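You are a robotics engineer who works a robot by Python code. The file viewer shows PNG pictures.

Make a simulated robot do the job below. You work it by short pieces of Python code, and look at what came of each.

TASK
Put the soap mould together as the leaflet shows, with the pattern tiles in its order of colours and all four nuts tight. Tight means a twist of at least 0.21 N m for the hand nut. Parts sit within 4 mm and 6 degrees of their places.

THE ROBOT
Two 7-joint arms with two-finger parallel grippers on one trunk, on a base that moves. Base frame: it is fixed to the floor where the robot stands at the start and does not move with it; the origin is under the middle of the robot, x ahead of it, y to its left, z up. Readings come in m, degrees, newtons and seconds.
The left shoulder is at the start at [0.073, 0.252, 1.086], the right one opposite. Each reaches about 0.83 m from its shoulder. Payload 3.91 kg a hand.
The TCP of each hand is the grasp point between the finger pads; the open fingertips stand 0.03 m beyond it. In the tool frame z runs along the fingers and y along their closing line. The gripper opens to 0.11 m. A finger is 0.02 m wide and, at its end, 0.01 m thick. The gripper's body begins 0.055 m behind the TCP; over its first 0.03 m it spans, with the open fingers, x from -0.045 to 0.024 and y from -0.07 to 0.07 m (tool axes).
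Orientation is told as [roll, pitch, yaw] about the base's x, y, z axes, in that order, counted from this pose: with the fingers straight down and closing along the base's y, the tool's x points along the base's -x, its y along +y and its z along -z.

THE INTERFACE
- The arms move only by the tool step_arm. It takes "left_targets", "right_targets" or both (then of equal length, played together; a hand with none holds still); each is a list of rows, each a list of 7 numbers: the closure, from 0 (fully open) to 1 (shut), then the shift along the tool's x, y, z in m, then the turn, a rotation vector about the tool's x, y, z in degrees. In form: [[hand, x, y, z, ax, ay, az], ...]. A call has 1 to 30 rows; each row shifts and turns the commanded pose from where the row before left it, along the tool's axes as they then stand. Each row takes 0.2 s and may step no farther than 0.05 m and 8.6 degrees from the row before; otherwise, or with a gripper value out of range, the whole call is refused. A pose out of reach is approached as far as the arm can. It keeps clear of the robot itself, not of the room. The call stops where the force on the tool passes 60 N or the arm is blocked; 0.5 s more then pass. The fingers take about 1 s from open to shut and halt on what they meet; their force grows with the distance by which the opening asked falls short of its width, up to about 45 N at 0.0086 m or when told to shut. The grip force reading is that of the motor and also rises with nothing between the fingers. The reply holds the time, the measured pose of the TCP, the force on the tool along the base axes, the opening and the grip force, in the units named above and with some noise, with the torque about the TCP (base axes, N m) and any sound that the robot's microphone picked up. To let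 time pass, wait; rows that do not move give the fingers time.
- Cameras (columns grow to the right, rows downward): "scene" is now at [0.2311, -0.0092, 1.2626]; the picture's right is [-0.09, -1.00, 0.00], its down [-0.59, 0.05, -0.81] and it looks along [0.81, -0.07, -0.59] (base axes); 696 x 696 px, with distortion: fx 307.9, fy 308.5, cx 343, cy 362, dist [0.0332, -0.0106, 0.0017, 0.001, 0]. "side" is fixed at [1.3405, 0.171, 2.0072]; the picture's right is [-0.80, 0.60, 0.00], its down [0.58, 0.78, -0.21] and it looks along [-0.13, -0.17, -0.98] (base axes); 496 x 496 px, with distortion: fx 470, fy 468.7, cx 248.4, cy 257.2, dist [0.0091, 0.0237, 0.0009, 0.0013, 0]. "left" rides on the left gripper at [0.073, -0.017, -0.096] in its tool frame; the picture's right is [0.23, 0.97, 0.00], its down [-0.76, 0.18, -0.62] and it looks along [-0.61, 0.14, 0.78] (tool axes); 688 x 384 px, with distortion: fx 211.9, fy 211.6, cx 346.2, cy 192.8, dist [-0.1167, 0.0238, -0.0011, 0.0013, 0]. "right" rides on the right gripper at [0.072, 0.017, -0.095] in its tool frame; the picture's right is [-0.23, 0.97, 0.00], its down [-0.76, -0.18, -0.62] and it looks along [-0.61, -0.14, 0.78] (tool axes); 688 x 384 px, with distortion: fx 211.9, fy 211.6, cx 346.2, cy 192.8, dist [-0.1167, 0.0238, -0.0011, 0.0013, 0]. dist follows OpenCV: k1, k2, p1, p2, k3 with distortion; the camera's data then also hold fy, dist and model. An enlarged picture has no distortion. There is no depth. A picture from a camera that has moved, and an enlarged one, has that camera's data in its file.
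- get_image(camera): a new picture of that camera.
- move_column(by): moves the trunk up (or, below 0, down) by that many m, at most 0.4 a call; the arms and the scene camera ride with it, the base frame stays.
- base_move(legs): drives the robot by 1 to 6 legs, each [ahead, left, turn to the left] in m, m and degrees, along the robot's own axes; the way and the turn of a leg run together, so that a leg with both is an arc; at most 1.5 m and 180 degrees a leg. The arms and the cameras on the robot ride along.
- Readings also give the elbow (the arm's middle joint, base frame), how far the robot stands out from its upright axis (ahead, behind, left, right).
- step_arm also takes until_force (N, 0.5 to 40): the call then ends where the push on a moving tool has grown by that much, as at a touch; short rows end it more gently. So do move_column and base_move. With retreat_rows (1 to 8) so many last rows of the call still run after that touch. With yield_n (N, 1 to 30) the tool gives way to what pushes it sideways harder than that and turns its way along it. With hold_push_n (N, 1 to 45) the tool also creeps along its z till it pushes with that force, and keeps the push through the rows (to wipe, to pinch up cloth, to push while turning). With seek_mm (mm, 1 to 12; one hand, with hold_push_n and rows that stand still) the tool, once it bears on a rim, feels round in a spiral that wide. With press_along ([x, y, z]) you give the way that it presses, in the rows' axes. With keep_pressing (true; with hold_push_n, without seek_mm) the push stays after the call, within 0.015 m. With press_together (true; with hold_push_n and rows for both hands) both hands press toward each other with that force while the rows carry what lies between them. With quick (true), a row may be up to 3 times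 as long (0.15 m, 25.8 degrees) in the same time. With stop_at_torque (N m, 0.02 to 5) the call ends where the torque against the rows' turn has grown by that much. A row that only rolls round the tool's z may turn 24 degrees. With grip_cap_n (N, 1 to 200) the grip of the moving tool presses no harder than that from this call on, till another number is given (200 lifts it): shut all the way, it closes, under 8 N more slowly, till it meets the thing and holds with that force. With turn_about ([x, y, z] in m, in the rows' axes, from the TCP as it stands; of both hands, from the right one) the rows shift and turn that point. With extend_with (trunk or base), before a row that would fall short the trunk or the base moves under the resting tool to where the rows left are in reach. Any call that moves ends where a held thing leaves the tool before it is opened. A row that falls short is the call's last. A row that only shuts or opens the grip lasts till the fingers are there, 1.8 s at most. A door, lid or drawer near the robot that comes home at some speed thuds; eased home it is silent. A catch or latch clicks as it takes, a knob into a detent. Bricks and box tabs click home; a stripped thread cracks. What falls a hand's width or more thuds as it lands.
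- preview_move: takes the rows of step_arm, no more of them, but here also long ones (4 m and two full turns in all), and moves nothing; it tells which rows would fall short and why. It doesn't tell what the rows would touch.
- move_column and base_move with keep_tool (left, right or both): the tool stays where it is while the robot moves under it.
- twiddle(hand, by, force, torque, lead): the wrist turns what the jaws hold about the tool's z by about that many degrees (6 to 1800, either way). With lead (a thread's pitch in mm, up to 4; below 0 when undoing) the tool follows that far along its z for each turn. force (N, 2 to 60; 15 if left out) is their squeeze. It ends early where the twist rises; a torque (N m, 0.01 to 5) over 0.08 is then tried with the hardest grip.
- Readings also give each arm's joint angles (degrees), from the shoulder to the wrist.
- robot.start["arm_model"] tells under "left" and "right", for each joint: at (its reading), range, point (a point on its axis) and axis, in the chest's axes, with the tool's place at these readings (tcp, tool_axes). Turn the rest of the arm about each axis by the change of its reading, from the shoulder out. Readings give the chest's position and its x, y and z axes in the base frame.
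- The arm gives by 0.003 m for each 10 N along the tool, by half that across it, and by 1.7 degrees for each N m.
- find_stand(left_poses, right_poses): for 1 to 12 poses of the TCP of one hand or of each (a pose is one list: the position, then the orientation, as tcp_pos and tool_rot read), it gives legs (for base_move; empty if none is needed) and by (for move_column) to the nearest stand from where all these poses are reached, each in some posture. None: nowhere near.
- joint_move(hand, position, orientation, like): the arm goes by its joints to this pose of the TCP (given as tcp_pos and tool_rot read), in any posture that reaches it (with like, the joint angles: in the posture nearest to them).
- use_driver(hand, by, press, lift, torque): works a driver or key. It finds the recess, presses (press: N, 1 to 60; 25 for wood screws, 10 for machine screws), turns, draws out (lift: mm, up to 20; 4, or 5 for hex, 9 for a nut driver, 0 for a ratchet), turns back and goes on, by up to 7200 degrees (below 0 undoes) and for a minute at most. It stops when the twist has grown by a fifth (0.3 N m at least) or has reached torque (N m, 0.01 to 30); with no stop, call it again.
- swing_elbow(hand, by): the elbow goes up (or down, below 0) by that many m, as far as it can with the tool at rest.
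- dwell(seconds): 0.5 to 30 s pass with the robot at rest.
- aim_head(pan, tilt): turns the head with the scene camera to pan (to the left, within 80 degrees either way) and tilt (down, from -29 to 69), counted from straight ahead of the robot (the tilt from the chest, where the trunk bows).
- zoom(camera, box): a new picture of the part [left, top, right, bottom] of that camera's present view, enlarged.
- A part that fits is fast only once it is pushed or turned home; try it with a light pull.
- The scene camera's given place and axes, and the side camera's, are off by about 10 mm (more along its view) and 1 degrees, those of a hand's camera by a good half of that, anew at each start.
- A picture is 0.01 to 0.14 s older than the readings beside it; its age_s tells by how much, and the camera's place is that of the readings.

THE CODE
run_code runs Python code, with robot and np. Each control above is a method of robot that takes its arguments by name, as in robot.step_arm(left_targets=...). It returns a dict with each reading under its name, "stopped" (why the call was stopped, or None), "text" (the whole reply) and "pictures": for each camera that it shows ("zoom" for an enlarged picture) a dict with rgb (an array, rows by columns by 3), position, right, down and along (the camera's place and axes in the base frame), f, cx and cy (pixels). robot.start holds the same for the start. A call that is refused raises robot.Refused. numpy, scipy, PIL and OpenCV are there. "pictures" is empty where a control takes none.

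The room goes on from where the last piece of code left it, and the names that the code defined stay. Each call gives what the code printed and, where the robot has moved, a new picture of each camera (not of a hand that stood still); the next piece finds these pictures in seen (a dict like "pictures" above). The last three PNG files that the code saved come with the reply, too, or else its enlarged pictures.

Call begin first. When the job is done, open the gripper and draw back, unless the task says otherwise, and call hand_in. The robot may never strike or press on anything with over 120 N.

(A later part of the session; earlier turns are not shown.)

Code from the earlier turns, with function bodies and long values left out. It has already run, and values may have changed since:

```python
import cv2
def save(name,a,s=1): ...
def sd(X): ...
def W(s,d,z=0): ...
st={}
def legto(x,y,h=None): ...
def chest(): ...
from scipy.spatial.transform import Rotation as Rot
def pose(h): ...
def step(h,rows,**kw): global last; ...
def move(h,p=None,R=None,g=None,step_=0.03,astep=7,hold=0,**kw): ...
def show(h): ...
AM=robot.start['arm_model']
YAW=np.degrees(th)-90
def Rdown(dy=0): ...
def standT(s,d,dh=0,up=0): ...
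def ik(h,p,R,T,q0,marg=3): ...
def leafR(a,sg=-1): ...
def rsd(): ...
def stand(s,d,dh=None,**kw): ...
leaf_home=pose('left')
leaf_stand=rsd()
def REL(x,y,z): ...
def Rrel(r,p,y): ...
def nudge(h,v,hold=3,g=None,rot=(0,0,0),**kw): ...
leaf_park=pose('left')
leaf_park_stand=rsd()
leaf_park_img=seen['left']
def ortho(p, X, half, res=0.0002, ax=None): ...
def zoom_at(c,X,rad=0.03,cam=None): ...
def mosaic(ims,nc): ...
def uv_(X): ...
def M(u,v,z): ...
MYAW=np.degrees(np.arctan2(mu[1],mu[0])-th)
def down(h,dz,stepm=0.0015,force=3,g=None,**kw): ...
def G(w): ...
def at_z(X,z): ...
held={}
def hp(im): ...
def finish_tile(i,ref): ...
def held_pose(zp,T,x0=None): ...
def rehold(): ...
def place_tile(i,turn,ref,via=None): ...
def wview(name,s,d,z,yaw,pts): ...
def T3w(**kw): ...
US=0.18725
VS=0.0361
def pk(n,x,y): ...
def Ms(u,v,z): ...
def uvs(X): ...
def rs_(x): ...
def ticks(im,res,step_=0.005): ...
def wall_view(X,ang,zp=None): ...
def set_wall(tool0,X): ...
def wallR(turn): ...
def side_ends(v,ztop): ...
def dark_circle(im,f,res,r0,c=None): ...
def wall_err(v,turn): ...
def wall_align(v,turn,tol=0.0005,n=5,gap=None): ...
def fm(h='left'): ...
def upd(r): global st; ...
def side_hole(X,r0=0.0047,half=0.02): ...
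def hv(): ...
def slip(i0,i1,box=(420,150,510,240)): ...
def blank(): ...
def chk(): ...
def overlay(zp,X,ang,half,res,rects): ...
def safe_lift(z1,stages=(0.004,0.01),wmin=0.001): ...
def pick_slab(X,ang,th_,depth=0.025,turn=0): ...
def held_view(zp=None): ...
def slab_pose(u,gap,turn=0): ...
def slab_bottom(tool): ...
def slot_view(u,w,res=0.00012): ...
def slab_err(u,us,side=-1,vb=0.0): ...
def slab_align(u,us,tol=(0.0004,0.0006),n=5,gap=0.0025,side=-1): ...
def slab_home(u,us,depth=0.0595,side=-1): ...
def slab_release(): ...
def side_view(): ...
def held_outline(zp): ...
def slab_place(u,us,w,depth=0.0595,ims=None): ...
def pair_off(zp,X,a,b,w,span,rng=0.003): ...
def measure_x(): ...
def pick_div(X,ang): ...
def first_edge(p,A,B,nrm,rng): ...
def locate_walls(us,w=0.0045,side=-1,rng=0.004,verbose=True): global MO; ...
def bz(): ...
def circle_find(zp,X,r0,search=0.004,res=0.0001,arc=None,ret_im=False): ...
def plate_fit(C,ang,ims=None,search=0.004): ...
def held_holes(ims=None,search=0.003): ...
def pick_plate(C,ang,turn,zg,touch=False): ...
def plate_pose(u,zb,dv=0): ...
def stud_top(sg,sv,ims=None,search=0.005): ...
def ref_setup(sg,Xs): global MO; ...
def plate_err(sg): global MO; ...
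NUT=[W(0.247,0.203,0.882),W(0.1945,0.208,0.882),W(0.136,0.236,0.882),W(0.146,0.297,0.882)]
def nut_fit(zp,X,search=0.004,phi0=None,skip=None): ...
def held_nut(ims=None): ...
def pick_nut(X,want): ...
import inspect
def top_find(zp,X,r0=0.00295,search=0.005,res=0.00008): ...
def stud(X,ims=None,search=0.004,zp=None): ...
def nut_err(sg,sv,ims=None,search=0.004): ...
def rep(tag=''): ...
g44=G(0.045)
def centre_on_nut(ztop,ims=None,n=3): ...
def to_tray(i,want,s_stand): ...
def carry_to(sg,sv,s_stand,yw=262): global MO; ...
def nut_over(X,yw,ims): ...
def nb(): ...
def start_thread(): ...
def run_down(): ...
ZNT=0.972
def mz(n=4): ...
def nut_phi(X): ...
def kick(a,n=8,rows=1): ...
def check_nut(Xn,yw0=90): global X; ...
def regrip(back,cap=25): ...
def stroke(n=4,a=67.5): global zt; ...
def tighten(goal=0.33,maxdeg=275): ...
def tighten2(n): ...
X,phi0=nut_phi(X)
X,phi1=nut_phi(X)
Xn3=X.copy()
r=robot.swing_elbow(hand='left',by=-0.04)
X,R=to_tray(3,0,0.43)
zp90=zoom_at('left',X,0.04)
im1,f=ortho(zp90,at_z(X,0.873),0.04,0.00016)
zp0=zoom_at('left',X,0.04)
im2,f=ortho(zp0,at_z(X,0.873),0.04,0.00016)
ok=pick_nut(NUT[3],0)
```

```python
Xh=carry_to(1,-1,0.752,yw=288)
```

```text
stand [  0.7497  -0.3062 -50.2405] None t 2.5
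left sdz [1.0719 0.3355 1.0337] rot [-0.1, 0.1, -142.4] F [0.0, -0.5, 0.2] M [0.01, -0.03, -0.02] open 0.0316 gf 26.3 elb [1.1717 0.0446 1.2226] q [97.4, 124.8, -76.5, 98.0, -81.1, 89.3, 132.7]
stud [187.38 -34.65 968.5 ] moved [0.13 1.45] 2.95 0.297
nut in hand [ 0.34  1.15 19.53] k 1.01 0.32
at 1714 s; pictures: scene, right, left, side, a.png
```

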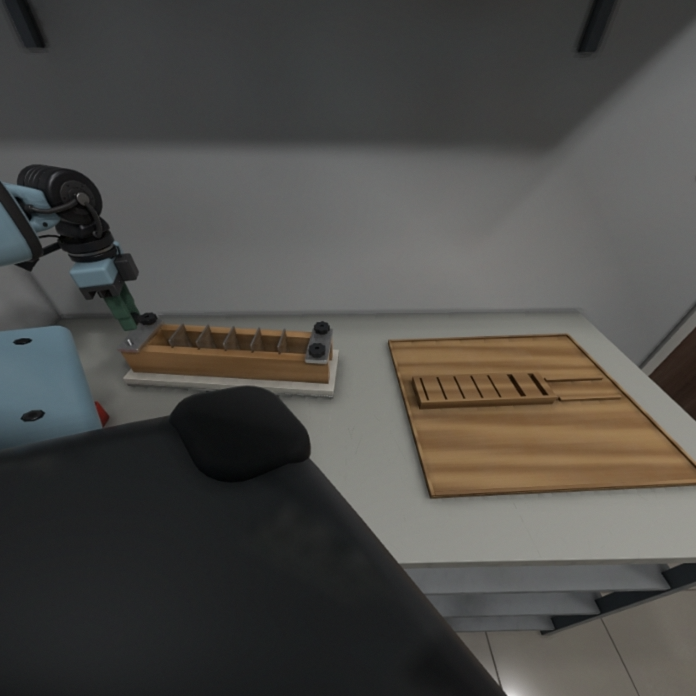

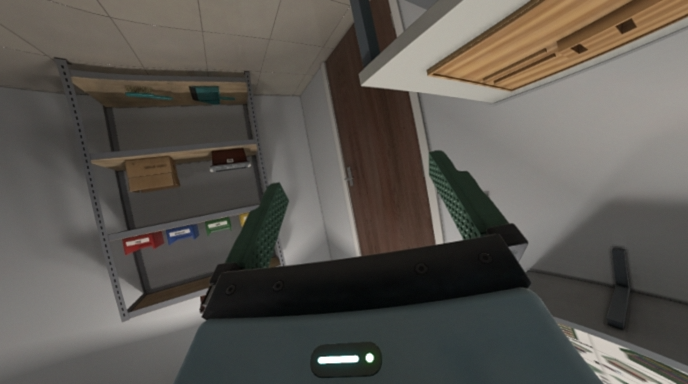

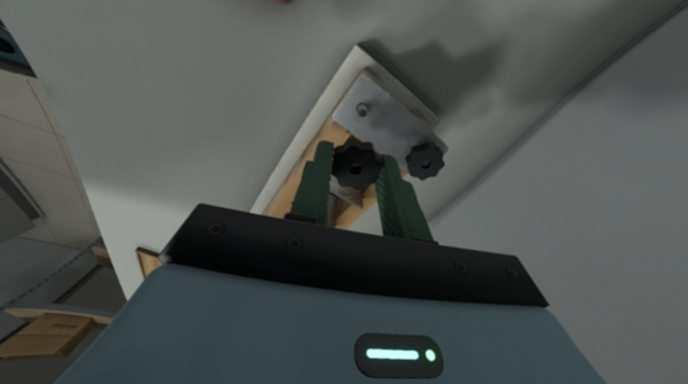

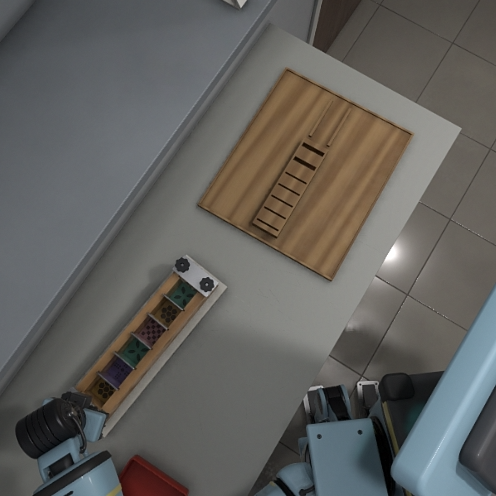

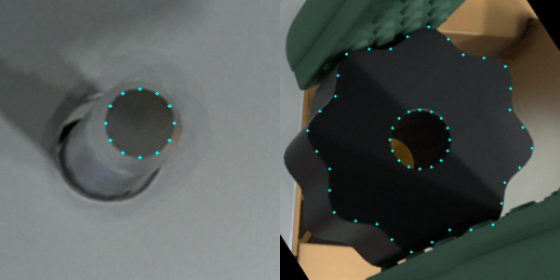

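```python
ims=[]; Xs=nut_over(Xh,290,ims)
hit=down('left',0.018,0.0008,2.5); nudge('left',[0,0,0],hold=3); rep('touch'); print(hit,'nut bottom',nb())
if nb()>0.9665: r=step('left',[[1,0,0,0,0,0,0]]*8,hold_push_n=5,seek_mm=2)
else: r=step('left',[[1,0,0,0,0,0,0]]*10,hold_push_n=4)
rep('push'); print('nut bottom',nb())
held_nut(ims); ims[-1]=cv2.resize(ims[-1],(280,280)); save('a.png',mosaic(ims,2))
z=zoom_at('scene',pose('left')[0]+[0,0,-0.03],0.04); save('b.png',z['rgb'])
```

```text
stud [186.62 -35.3  968.5 ] moved [-0.76 -0.65] 2.95 0.305
  stud in tool [26.38  1.49 40.85] tilt [-0.19 -0.02  0.19]
  left over [-0.66 -0.34 -4.11]
STOP: stopped in row 18 (left hand): the force on the tool changed by as much as was asked; the commanded pose now lies on the row's line, as far along as the tool got
touch z 0.9946 yaw -69.6 j7 131.9 F,M (array([-0.1,  0.2,  0.1]), array([ 0.06, -0.  , -0.01])) open 0.0315 25.5
True nut bottom 0.9611
push z 0.9946 yaw -69.6 j7 131.8 F,M (array([0.1, 3.1, 3.5]), array([ 0.06, -0.06, -0.05])) open 0.0315 25.6
nut bottom 0.9611
nut in hand [ 0.28  1.04 19.53] k 1.01 0.305
at 1725 s; pictures: scene, left, side, a.png, b.png
```

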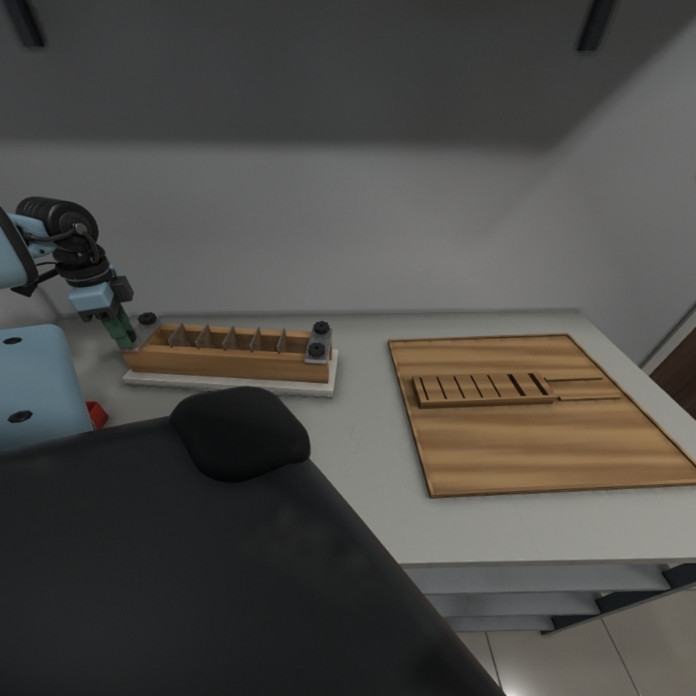

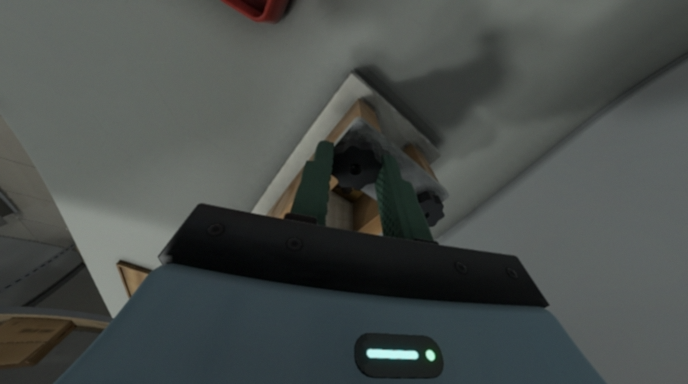

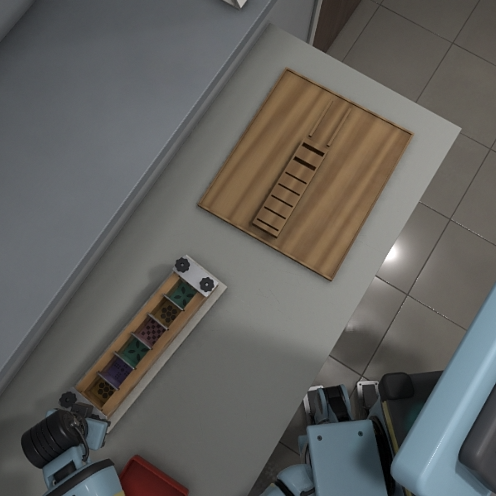

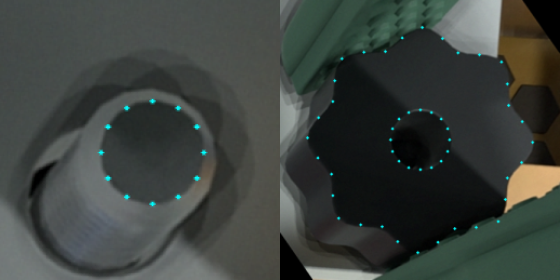

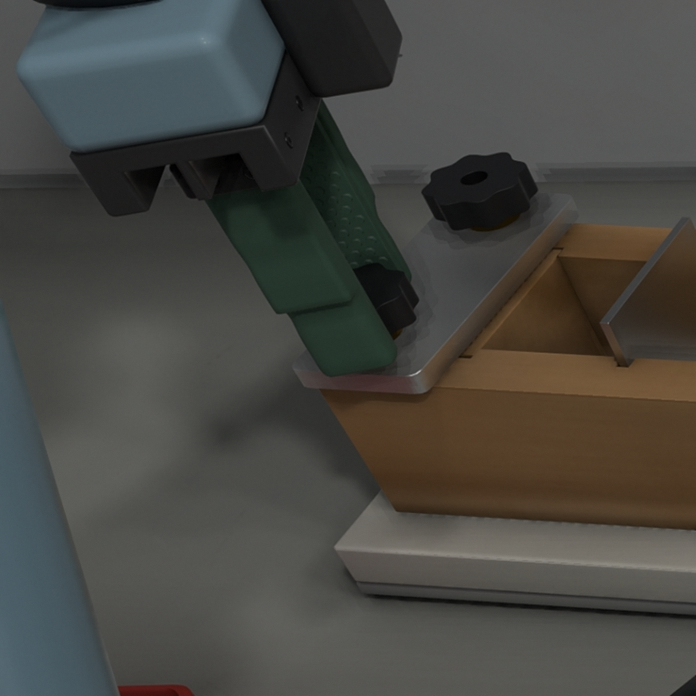

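```python
ok=start_thread(); print(ok,nb()); assert ok
nudge('left',[0,0,-0.0006],hold=2)
zt=pose('left')[0][2]+held['top']+0.0013; ims=[]
for j in range(2):
    X=regrip(270)
    if not stroke(): break
save('a.png',mosaic(ims,2))
```

```text
0 z 0.9946 yaw -141.9 j7 59.2 F,M (array([-2.1,  1.1,  2.8]), array([-0.01,  0.02,  0.04])) open 0.0315 25.0
1 z 0.9931 yaw 146.2 j7 -12.7 F,M (array([ 0.1, -2. ,  2.7]), array([0.06, 0.02, 0.05])) open 0.0316 25.2
2 z 0.9932 yaw 74.1 j7 -84.8 F,M (array([ 2.1, -1.1,  2.7]), array([0.  , 0.06, 0.02])) open 0.0316 25.1
3 z 0.9927 yaw 1.9 j7 -156.9 F,M (array([ 0.8, -0. ,  2.6]), array([0.04, 0.01, 0.02])) open 0.0316 25.2
pull z 0.9927 yaw 2.2 j7 -156.6 F,M (array([0.4, 0.5, 0.3]), array([ 0.04, -0.01, -0.04])) open 0.0316 25.1
pull z 0.9927 yaw 2.2 j7 -156.6 F,M (array([ 0. , -0.1, -2.6]), array([-0.03,  0.  , -0.02])) open 0.0316 25.1
 z 0.9927 yaw 2.2 j7 -156.6 F,M (array([-0.4, -0.5, -3.2]), array([ 0.02, -0.05, -0.02])) open 0.0316 25.4
True 0.9592
  nut in tool [-0.24  0.47 17.71] k 1.01 s 0.319 dphi 1.8 tilt [0.37 0.02]
  nut in tool [-0.18  0.36 17.56] k 1.01 s 0.32 dphi 1.0 tilt [-0.24 -0.13]
  nut in tool [ 0.56  1.09 17.99] k 1.01 s 0.32 dphi -0.6 tilt [-0.29 -0.12]
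gripped z 0.9914 yaw -84.9 j7 110.8 F,M (array([-0.1,  0. ,  0.5]), array([-0.02, -0.01, -0.03])) open 0.0316 22.1
0 z 0.9918 yaw -152.5 j7 45.8 F,M (array([ 0.8, -1. ,  0.1]), array([ 0.02, -0.05,  0.03])) open 0.0316 21.5
1 z 0.9916 yaw 139.9 j7 -20.3 F,M (array([2.8, 0.2, 0.3]), array([ 0.01, -0.02,  0.  ])) open 0.0316 21.7
2 z 0.9919 yaw 72.4 j7 -86.9 F,M (array([ 2.3, -1.3,  0.1]), array([ 0.04,  0.01, -0.03])) open 0.0316 21.7
3 z 0.9921 yaw 4.9 j7 -153.9 F,M (array([-0. , -0.9, -0.2]), array([-0.07, -0.03, -0.04])) open 0.0316 22.1
  nut in tool [-0.2   0.67 17.8 ] k 1.01 s 0.316 dphi -0.5 tilt [0.07 0.05]
gripped z 0.9909 yaw -84.9 j7 111.2 F,M (array([-0.2, -2.7, -0. ]), array([-0.03, -0.03, -0.01])) open 0.0319 21.9
0 z 0.9907 yaw -152.7 j7 45.8 F,M (array([ 2.1, -1.1,  0.2]), array([ 0.02,  0.01, -0.06])) open 0.0319 21.7
1 z 0.9905 yaw 139.7 j7 -20.6 F,M (array([-1.8, -2.8, -0.3]), array([-0.04,  0.06, -0.03])) open 0.0319 21.6
2 z 0.9912 yaw 72.5 j7 -86.8 F,M (array([-0.2, -0.5, -0.2]), array([-0.05,  0.01, -0.02])) open 0.0319 21.7
3 z 0.991 yaw 4.8 j7 -153.8 F,M (array([-0.8,  2. , -0.3]), array([ 0.03, -0.01,  0.  ])) open 0.0319 21.5
at 1767 s; pictures: scene, left, side, a.png
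```

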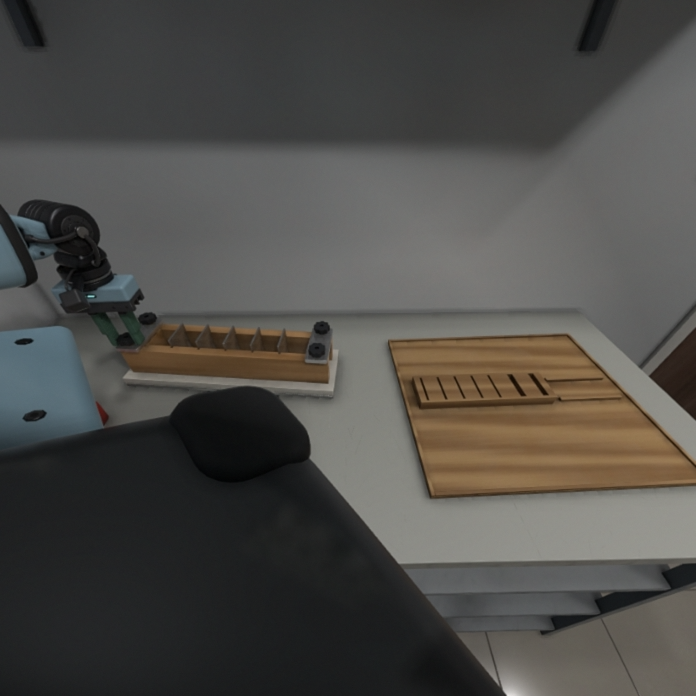

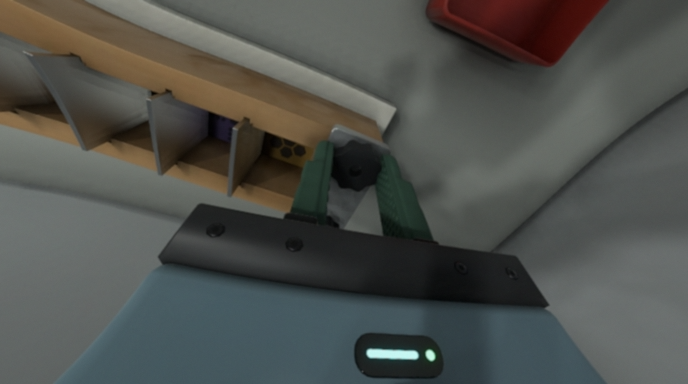

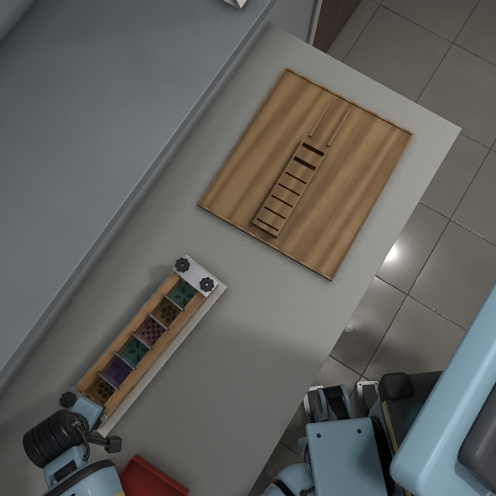

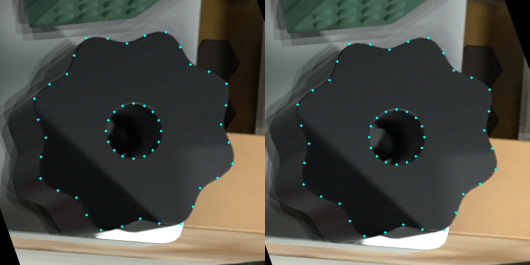

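```python
ims=[]; X=regrip(270,cap=200); X=at_z(X,ZNT); m=tighten()
zt=ZNT; X=regrip(135,cap=200)
X,phi0=nut_phi(at_z(X,ZNT))
r=robot.twiddle(hand='left',by=90,force=45,torque=0.35,lead=1.25); upd(r); print(r['stopped'],r['fingers rolled'],r['strokes']); show('left')
X,phi1=nut_phi(X); print('nut turned (mod 45)',(phi0-phi1)%45,uv_(X)); Xn4=X.copy(); blank()
```

```text
nut in tool [-0.75  1.35 20.72] k 1.01 s 0.312 dphi -0.4 tilt [0.18 0.02]
  nut in tool [ 0.64  0.18 20.14] k 1.01 s 0.323 dphi 0.1 tilt [-0.26 -0.11]
  nut in tool [ 0.47  1.37 20.3 ] k 1.01 s 0.316 dphi -0.3 tilt [0.18 0.05]
gripped z 0.9923 yaw -85.2 j7 111.2 F,M (array([0.3, 1.7, 0.1]), array([-0.09, -0.01, -0.01])) open 0.0313 45.0
265 at once 0.13 dt 0.5 rest 0.05 lag 0.7 0.0313 [-0.2  2.7  0. ]
270 at once 0.13 dt 0.8 rest 0.05 lag 1.2 0.0313 [-0.8 -0.2  0.1]
275 at once 0.21 dt 0.6 rest 0.05 lag 1.2 0.0313 [-1.1  2.6  0.3]
[(10, -0.02), (20, 0.04), (30, 0.04), (40, 0.03), (50, 0.02), (60, 0.01), (70, 0.06), (80, 0.02), (90, 0.03), (100, 0.0), (110, 0.05), (120, 0.01), (130, 0.06), (140, 0.05), (150, 0.04), (160, 0.02), (170, 0.07), (175, 0.02), (185, 0.03), (195, 0.03), (205, 0.02), (215, -0.05), (225, 0.04), (235, 0.04), (245, 0.06), (255, 0.06)]
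  nut in tool [ 0.4   1.06 19.4 ] k 1.01 s 0.299 dphi 1.0 tilt [0.18 0.13]
  nut in tool [ 0.15  0.31 20.68] k 1.01 s 0.292 dphi 0.1 tilt [-0.33  0.03]
gripped z 0.9921 yaw 136.0 j7 -24.1 F,M (array([0.8, 1.7, 0. ]), array([-0.03,  0.03,  0.02])) open 0.0313 45.3
the twist at the wrist rose to the torque asked for 47.0 2
left sdz [1.0949 0.3284 0.992 ] rot [0.0, -0.2, 58.6] F [0.1, -0.2, -0.5] M [-0.03, -0.04, -0.02] open 0.0486 gf 0.1 elb [1.1647 0.0411 1.2681] q [81.5, 127.8, -80.8, 97.6, -72.6, 71.9, -32.1]
nut turned (mod 45) 10.0 [ 0.1866 -0.0353  0.972 ]
at 1822 s; pictures: scene, left, side, z.png
```

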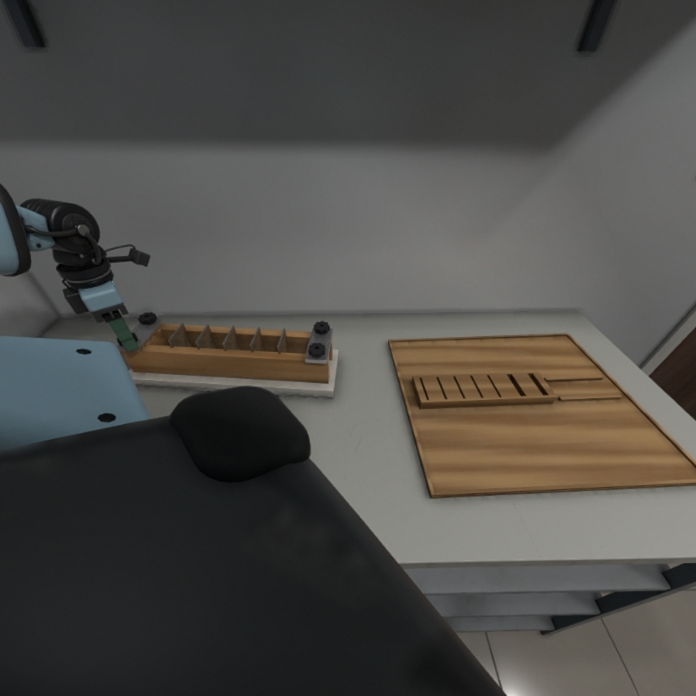

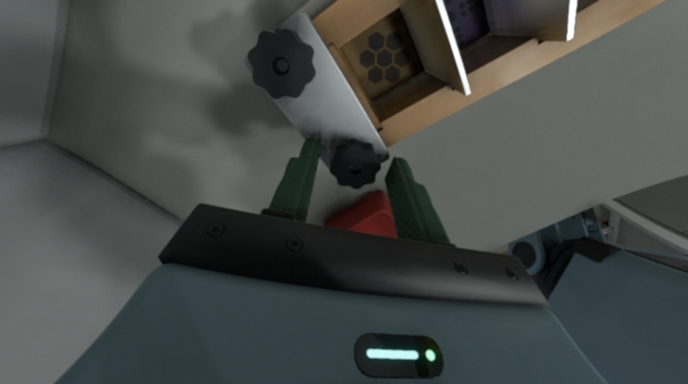

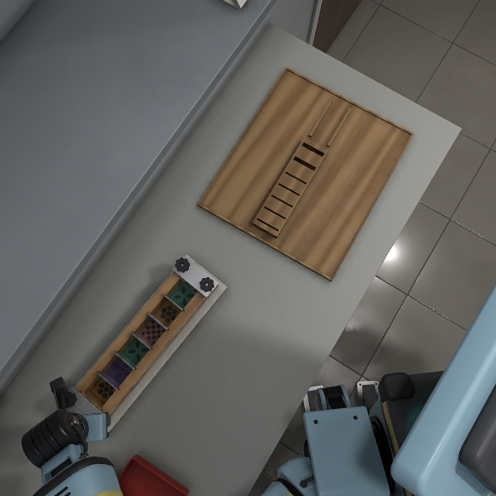

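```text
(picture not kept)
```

```python
def try_nut(Xn,yw0=135,torque=0.3):
    global X
    h='left'; step(h,[[g44,0,0,0,0,0,0]]*2,grip_cap_n=200)
    if pose(h)[0][2]<1.018: move(h,at_z(pose(h)[0],1.02),step_=0.01)
    move(h,at_z(Xn,1.02),Rdown(yw0),step_=0.02,hold=3)
    zp=zoom_at('left',Xn,0.03); X,phi,k,s,im=nut_fit(zp,Xn,0.005); yw=yw0+((phi+22.5-yw0)+22.5)%45-22.5; R=Rdown(yw); print('  nut',uv_(X).round(4),phi,round(s,3)); assert s>0.24
    move(h,at_z(X,1.005),R,step_=0.01,hold=3); centre_on_nut(ZNT,n=2)
    down(h,pose(h)[0][2]-0.992,0.002,3); assert not st['stopped']; X=centre_on_nut(ZNT); X,phi0=nut_phi(X)
    r=robot.twiddle(hand='left',by=25,force=45,torque=torque,lead=1.25); upd(r); X,phi1=nut_phi(X)
    print('TRY',r['stopped'],'rolled',r['fingers rolled'],'nut turned',round((phi0-phi1+10)%45-10,1)); return X
Xn3=try_nut(Xn3); blank()
```

```text
nut [0.1864 0.0362 0.972 ] 32.5 0.288
  nut in tool [-1.1   0.49 32.55] k 1 s 0.314 dphi -0.5 tilt [-0.28  0.19]
  nut in tool [-0.71  1.39 33.69] k 1.01 s 0.312 dphi 0.0 tilt [ 0.35 -0.26]
  nut in tool [ 0.26  2.14 19.07] k 1.01 s 0.301 dphi 0.0 tilt [ 0.31 -0.11]
  nut in tool [-1.17  0.13 20.07] k 1.01 s 0.306 dphi 0.0 tilt [-0.28  0.1 ]
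  nut in tool [ 0.83  0.73 18.58] k 1.01 s 0.299 dphi -0.0 tilt [ 0.25 -0.13]
TRY the twist at the wrist rose to the torque asked for rolled 1.0 nut turned 7.5
at 1841 s; pictures: scene, left, side, z.png
```

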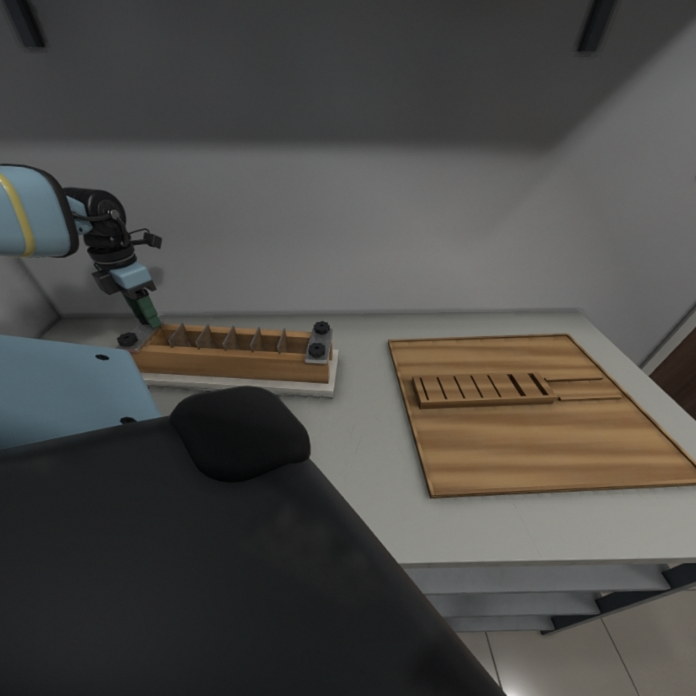

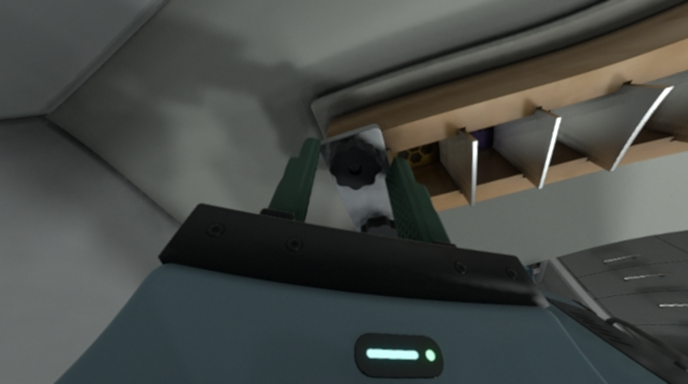

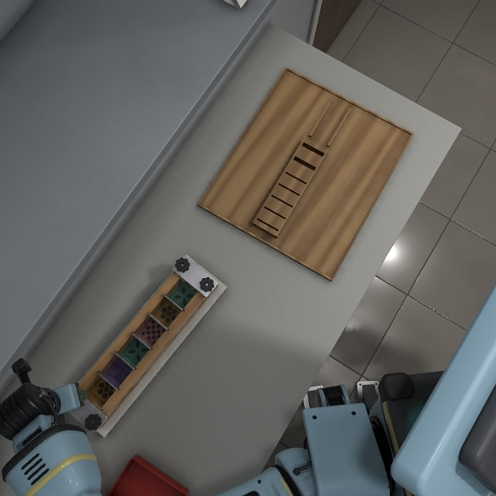

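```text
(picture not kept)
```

```python
step('left',[[G(0.05),0,0,0,0,0,0]]*2)
move('left',at_z(pose('left')[0],1.05),step_=0.015,hold=1)
r=robot.swing_elbow(hand='left',by=-0.05); upd(r)
X1=M(-US,VS-0.0005,ZNT); move('left',at_z(X1,1.05),Rdown(135),step_=0.03,hold=1); show('left')
X1=try_nut(X1)
step('left',[[G(0.09),0,0,0,0,0,0]]*1) if False else None
move('left',at_z(pose('left')[0],1.06),step_=0.015,hold=1); show('left'); blank()
```

```text
left sdz [0.7144 0.3714 1.0506] rot [-0.1, 0.2, 64.6] F [0.6, -0.7, -0.5] M [0.03, 0.02, 0.0] open 0.05 gf 0.1 elb [0.9787 0.2344 1.1512] q [94.6, 74.0, -55.4, 94.3, -94.2, 106.9, 23.7]
  nut [-0.1871  0.0346  0.972 ] 41.5 0.28
  nut in tool [ 0.07  1.77 33.71] k 1.01 s 0.321 dphi 0.3 tilt [-0.26  0.21]
  nut in tool [ 0.51  0.4  33.66] k 1 s 0.321 dphi 0.9 tilt [ 0.38 -0.04]
  nut in tool [-0.05  0.63 19.93] k 1 s 0.326 dphi -0.1 tilt [ 0.36 -0.04]
TRY the twist at the wrist rose to the torque asked for rolled 1.0 nut turned 1.0
left sdz [0.7163 0.369  1.059 ] rot [-0.1, 0.3, 76.4] F [0.3, 0.6, 0.0] M [-0.01, 0.01, -0.01] open 0.0452 gf 0.1 elb [0.9792 0.2368 1.1525] q [93.4, 73.7, -52.3, 94.7, -94.3, 108.8, 35.7]
at 1866 s; pictures: scene, left, side, z.png
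```

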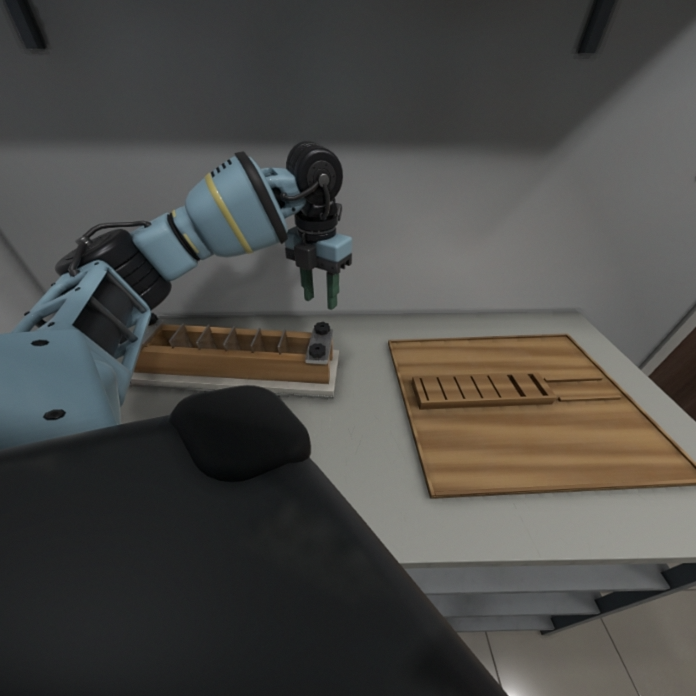

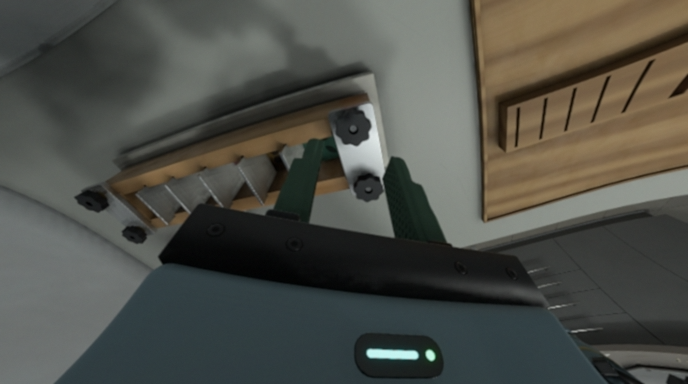

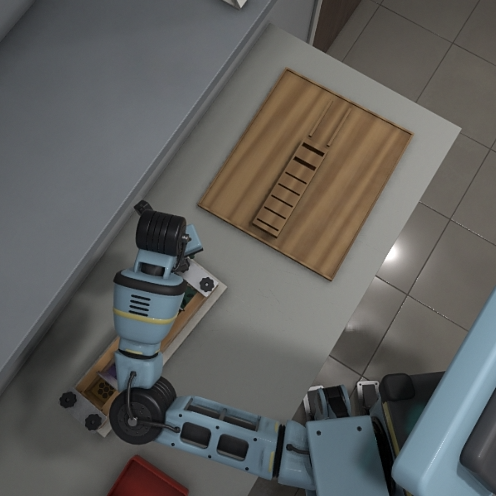

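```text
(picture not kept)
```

```python
ims=[]
for u in (-0.1,0.1):
    R=Rdown(MYAW+10); move('left',M(u,0.075,1.08),R,g=0,step_=0.03,astep=8,hold=3)
    zp=zoom_at('left',M(u,0,0.93),0.1); im,f=ortho(zp,M(u,0,0.93),0.12,0.0004); ims.append(np.clip(im*1.6,0,255).astype(np.uint8)[130:470])
save('a.png',mosaic(ims[::-1],2))
move('left',W(0.62,0.10,1.12),Rdown(20),step_=0.03,hold=2); show('left')
z=zoom_at('side',M(0,0,0.93),0.25); save('b.png',np.clip(z['rgb']*1.4,0,255).astype(np.uint8),2)
z=zoom_at('scene',M(0,0,0.93),0.25); save('c.png',np.clip(z['rgb']*1.4,0,255).astype(np.uint8))
```

```text
left sdz [0.6197 0.0998 1.1208] rot [0.0, 0.1, -50.0] F [0.6, -0.6, 0.5] M [0.0, 0.01, 0.01] open 0.1101 gf 0.0 elb [0.8704 0.2496 1.2158] q [122.1, 55.5, -72.5, 128.1, -69.9, 105.9, -33.0]
at 1877 s; pictures: scene, left, side, a.png, b.png, c.png
```

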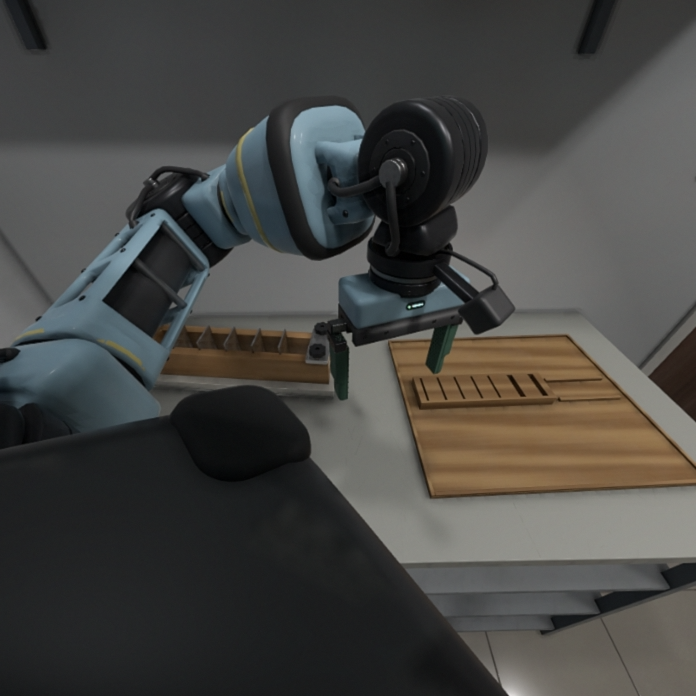

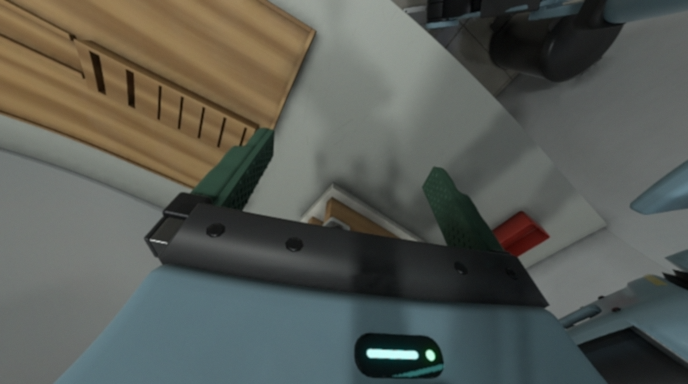

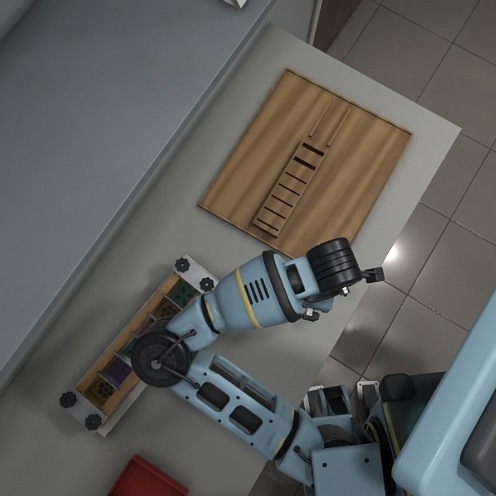

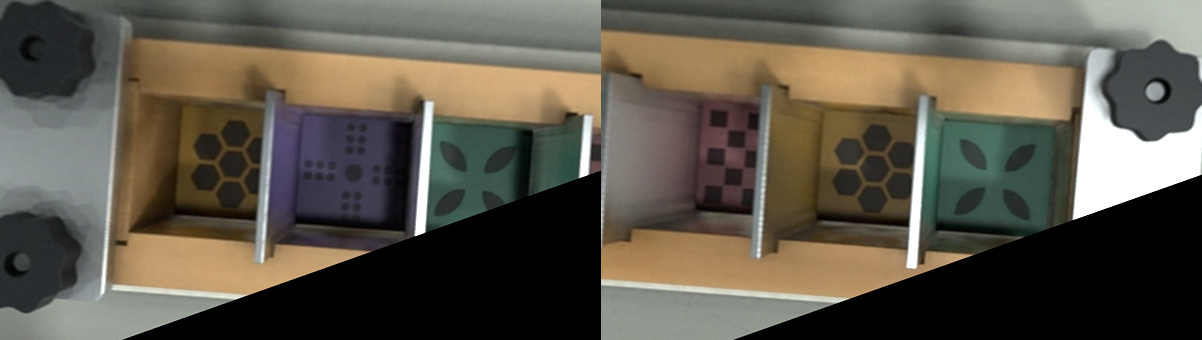

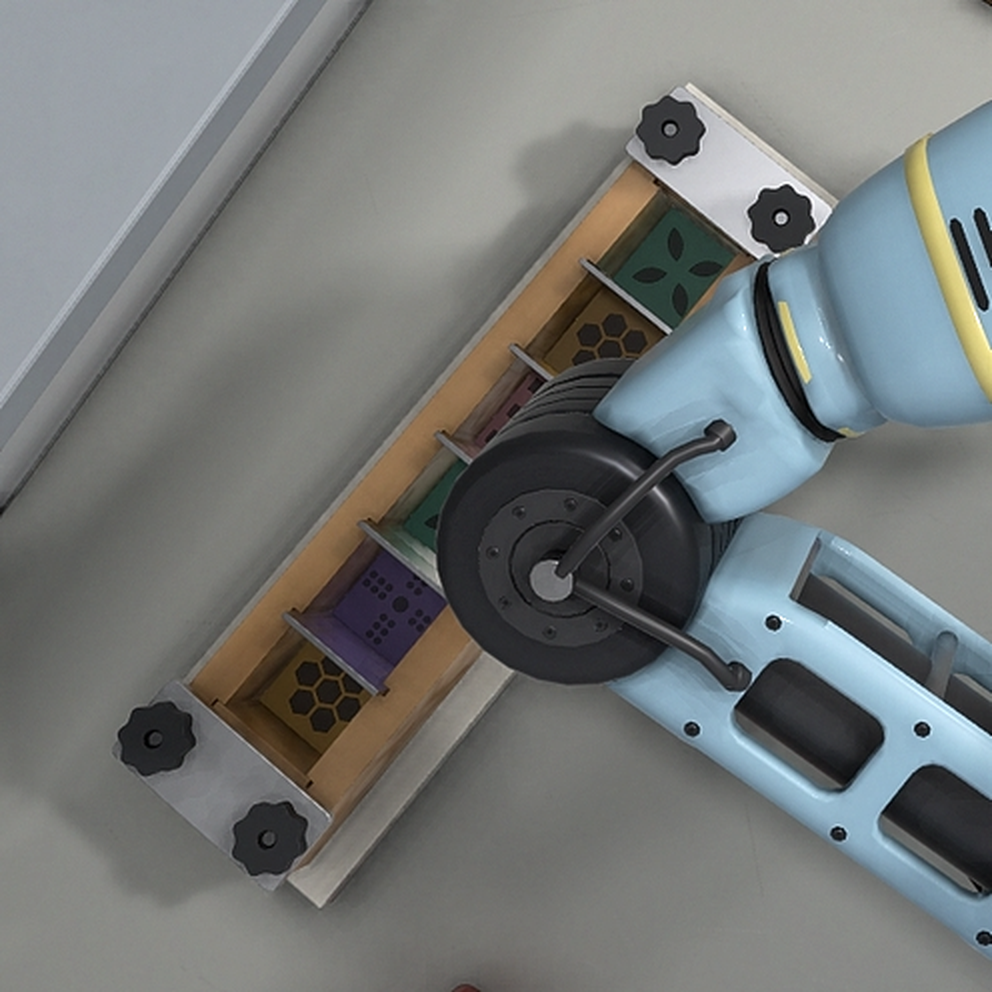

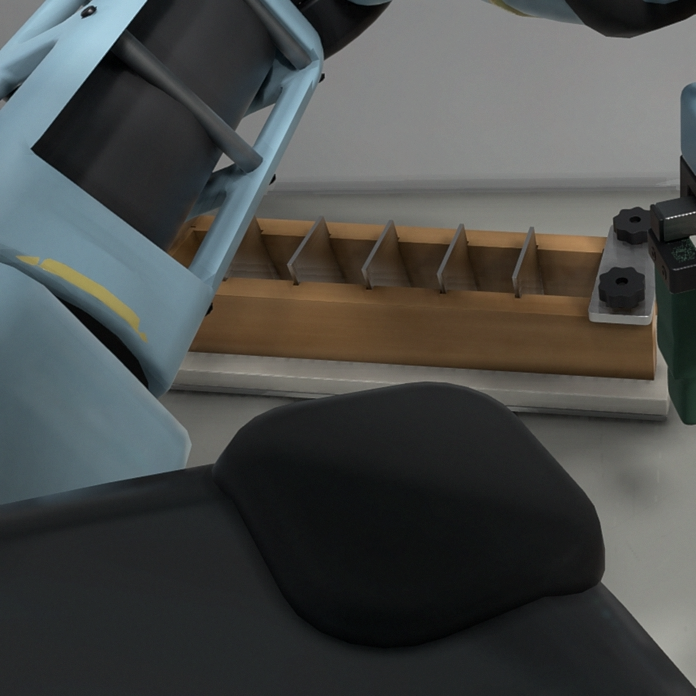

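```python
np.set_printoptions(suppress=True)
for n_ in ['leaf_park','leaf_park_stand','leaf_home','leaf_stand','dn','dn2','RL','RL2']: print(n_,globals()[n_])
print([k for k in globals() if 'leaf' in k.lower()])
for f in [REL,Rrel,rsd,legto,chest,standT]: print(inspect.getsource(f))
print(rsd(),chest()[0],st['stands out'] if 'stands out' in st else None, st['right_tcp_pos'])
print(type(leaf_park_img)); save('a.png',leaf_park_img['rgb'] if isinstance(leaf_park_img,dict) else leaf_park_img)
save('b.png',robot.start['pictures']['side']['rgb']); save('c.png',robot.start['pictures']['scene']['rgb'])
```

```text
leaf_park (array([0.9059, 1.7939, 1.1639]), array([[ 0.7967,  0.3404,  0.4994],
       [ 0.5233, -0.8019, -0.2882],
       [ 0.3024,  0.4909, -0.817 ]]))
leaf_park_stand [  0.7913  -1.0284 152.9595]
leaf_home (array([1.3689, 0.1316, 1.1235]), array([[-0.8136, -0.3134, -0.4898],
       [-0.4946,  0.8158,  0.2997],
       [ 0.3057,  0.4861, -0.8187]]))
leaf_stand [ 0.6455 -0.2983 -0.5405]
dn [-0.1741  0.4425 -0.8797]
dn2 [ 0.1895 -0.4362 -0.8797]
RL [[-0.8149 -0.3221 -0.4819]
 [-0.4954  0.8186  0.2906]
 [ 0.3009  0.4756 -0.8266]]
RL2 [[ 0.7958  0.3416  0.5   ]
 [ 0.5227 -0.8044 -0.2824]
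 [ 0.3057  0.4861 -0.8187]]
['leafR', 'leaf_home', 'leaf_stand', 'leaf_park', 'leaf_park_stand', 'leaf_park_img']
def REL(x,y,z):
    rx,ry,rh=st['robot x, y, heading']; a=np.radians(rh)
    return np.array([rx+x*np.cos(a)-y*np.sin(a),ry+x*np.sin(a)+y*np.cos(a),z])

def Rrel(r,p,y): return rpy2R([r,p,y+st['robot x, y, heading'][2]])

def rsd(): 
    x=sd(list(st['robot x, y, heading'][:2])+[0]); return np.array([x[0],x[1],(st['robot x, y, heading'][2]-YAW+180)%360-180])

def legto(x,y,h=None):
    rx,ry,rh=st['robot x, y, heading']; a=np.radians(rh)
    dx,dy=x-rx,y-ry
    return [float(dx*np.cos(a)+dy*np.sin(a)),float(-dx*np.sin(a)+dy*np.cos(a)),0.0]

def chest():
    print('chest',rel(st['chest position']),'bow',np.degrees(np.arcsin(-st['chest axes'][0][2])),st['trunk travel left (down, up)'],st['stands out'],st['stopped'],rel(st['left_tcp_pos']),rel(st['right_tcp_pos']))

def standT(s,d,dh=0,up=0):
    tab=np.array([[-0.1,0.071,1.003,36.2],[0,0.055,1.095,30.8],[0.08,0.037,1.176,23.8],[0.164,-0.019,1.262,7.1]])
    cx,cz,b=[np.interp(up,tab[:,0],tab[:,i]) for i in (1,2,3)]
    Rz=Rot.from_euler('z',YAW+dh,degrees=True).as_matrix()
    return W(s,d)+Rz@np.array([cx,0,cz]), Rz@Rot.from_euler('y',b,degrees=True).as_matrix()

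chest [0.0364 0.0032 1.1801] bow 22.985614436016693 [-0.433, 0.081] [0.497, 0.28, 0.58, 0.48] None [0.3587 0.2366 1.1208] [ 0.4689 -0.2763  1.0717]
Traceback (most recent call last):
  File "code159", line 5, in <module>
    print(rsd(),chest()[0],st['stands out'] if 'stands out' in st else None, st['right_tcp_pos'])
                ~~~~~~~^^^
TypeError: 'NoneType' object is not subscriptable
at 1877 s; pictures: none, as the robot has not moved
```

```python
print(type(leaf_park_img)); save('a.png',leaf_park_img['rgb'] if isinstance(leaf_park_img,dict) else leaf_park_img)
print(list(robot.start['pictures'].keys()))
save('b.png',robot.start['pictures']['side']['rgb']); save('c.png',robot.start['pictures']['scene']['rgb'])
def relpose(stand_,p,R):
    Rz=Rot.from_euler('z',YAW+stand_[2],degrees=True).as_matrix(); return Rz.T@(p-W(stand_[0],stand_[1])*[1,1,0]),Rz.T@R
print(relpose(leaf_park_stand,*leaf_park)); print(relpose(leaf_stand,*leaf_home))
T=standT(*leaf_stand,up=0.12)
for q0 in ([100,60,-70,100,-85,100,0],[60,30,-40,100,-85,90,60],[120,55,-72,128,-70,105,-33]):
    print(ik('left',leaf_home[0],leaf_home[1],T,np.array(q0,float)))
print(AM['left']['range']); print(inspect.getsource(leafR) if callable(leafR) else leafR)
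```

```text
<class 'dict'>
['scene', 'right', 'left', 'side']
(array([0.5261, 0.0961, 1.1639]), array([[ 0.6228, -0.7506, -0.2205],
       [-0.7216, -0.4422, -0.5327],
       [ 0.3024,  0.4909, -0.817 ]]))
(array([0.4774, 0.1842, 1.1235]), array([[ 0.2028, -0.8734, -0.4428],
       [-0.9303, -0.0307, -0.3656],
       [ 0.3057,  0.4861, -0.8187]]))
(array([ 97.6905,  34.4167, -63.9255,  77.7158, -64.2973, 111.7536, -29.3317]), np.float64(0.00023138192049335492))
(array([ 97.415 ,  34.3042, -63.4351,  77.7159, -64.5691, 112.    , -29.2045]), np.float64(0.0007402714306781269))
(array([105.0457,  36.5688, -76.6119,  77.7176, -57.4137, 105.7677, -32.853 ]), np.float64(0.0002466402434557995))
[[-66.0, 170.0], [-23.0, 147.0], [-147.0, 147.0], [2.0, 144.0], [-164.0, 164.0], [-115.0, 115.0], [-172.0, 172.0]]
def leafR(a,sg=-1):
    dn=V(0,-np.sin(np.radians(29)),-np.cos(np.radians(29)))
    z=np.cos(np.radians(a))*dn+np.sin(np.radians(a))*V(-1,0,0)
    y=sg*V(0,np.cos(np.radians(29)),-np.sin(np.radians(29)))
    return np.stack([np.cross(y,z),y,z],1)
at 1877 s; pictures: a.png, b.png, c.png
```

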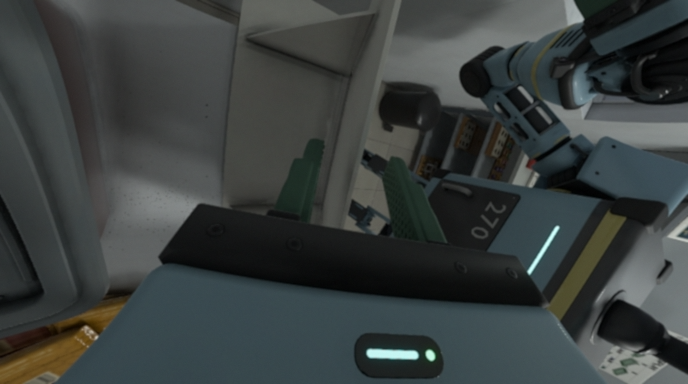

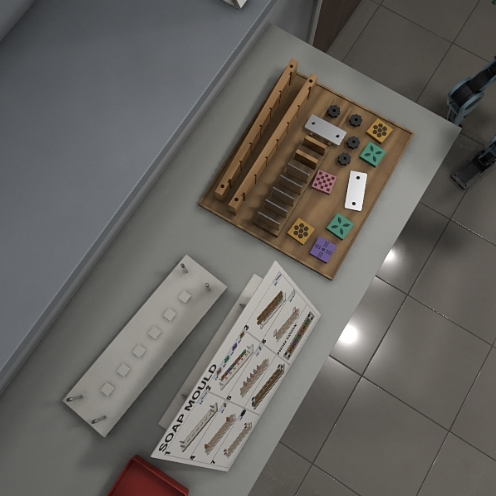

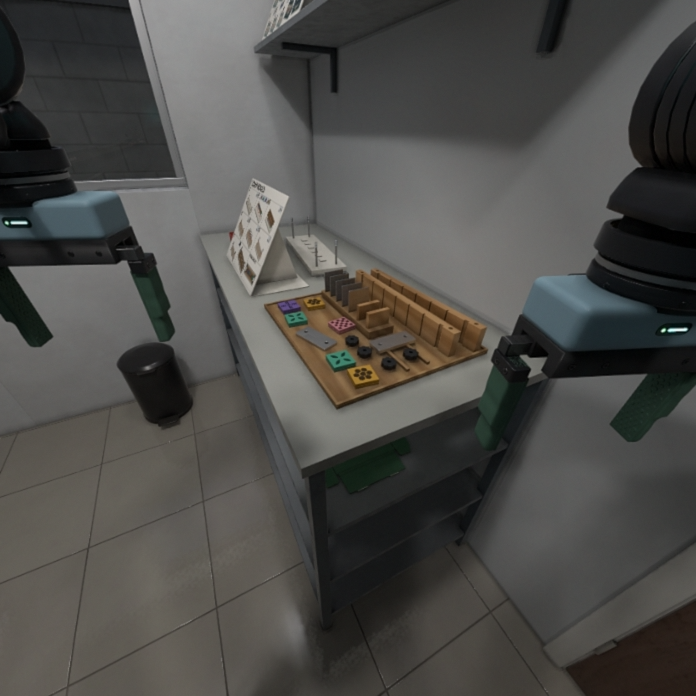

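```python
stand(0.645,-0.68); upd(robot.move_column(by=0.04)); chest()
upd(robot.base_move(legs=[[0,0,-70]])); print(rsd(),st['stopped'])
upd(robot.aim_head(pan=0,tilt=15))
```

```text
stand [  0.6467  -0.68   -50.6405] None t 3.7
chest [ 0.018  -0.0029  1.2238] bow 16.630591706493703 [-0.474, 0.041] [0.498, 0.28, 0.569, 0.607] None [0.362  0.2312 1.1605] [ 0.4703 -0.2833  1.1097]
[   0.6448   -0.6797 -120.9405] None
at 1887 s; pictures: scene, right, left, side
```

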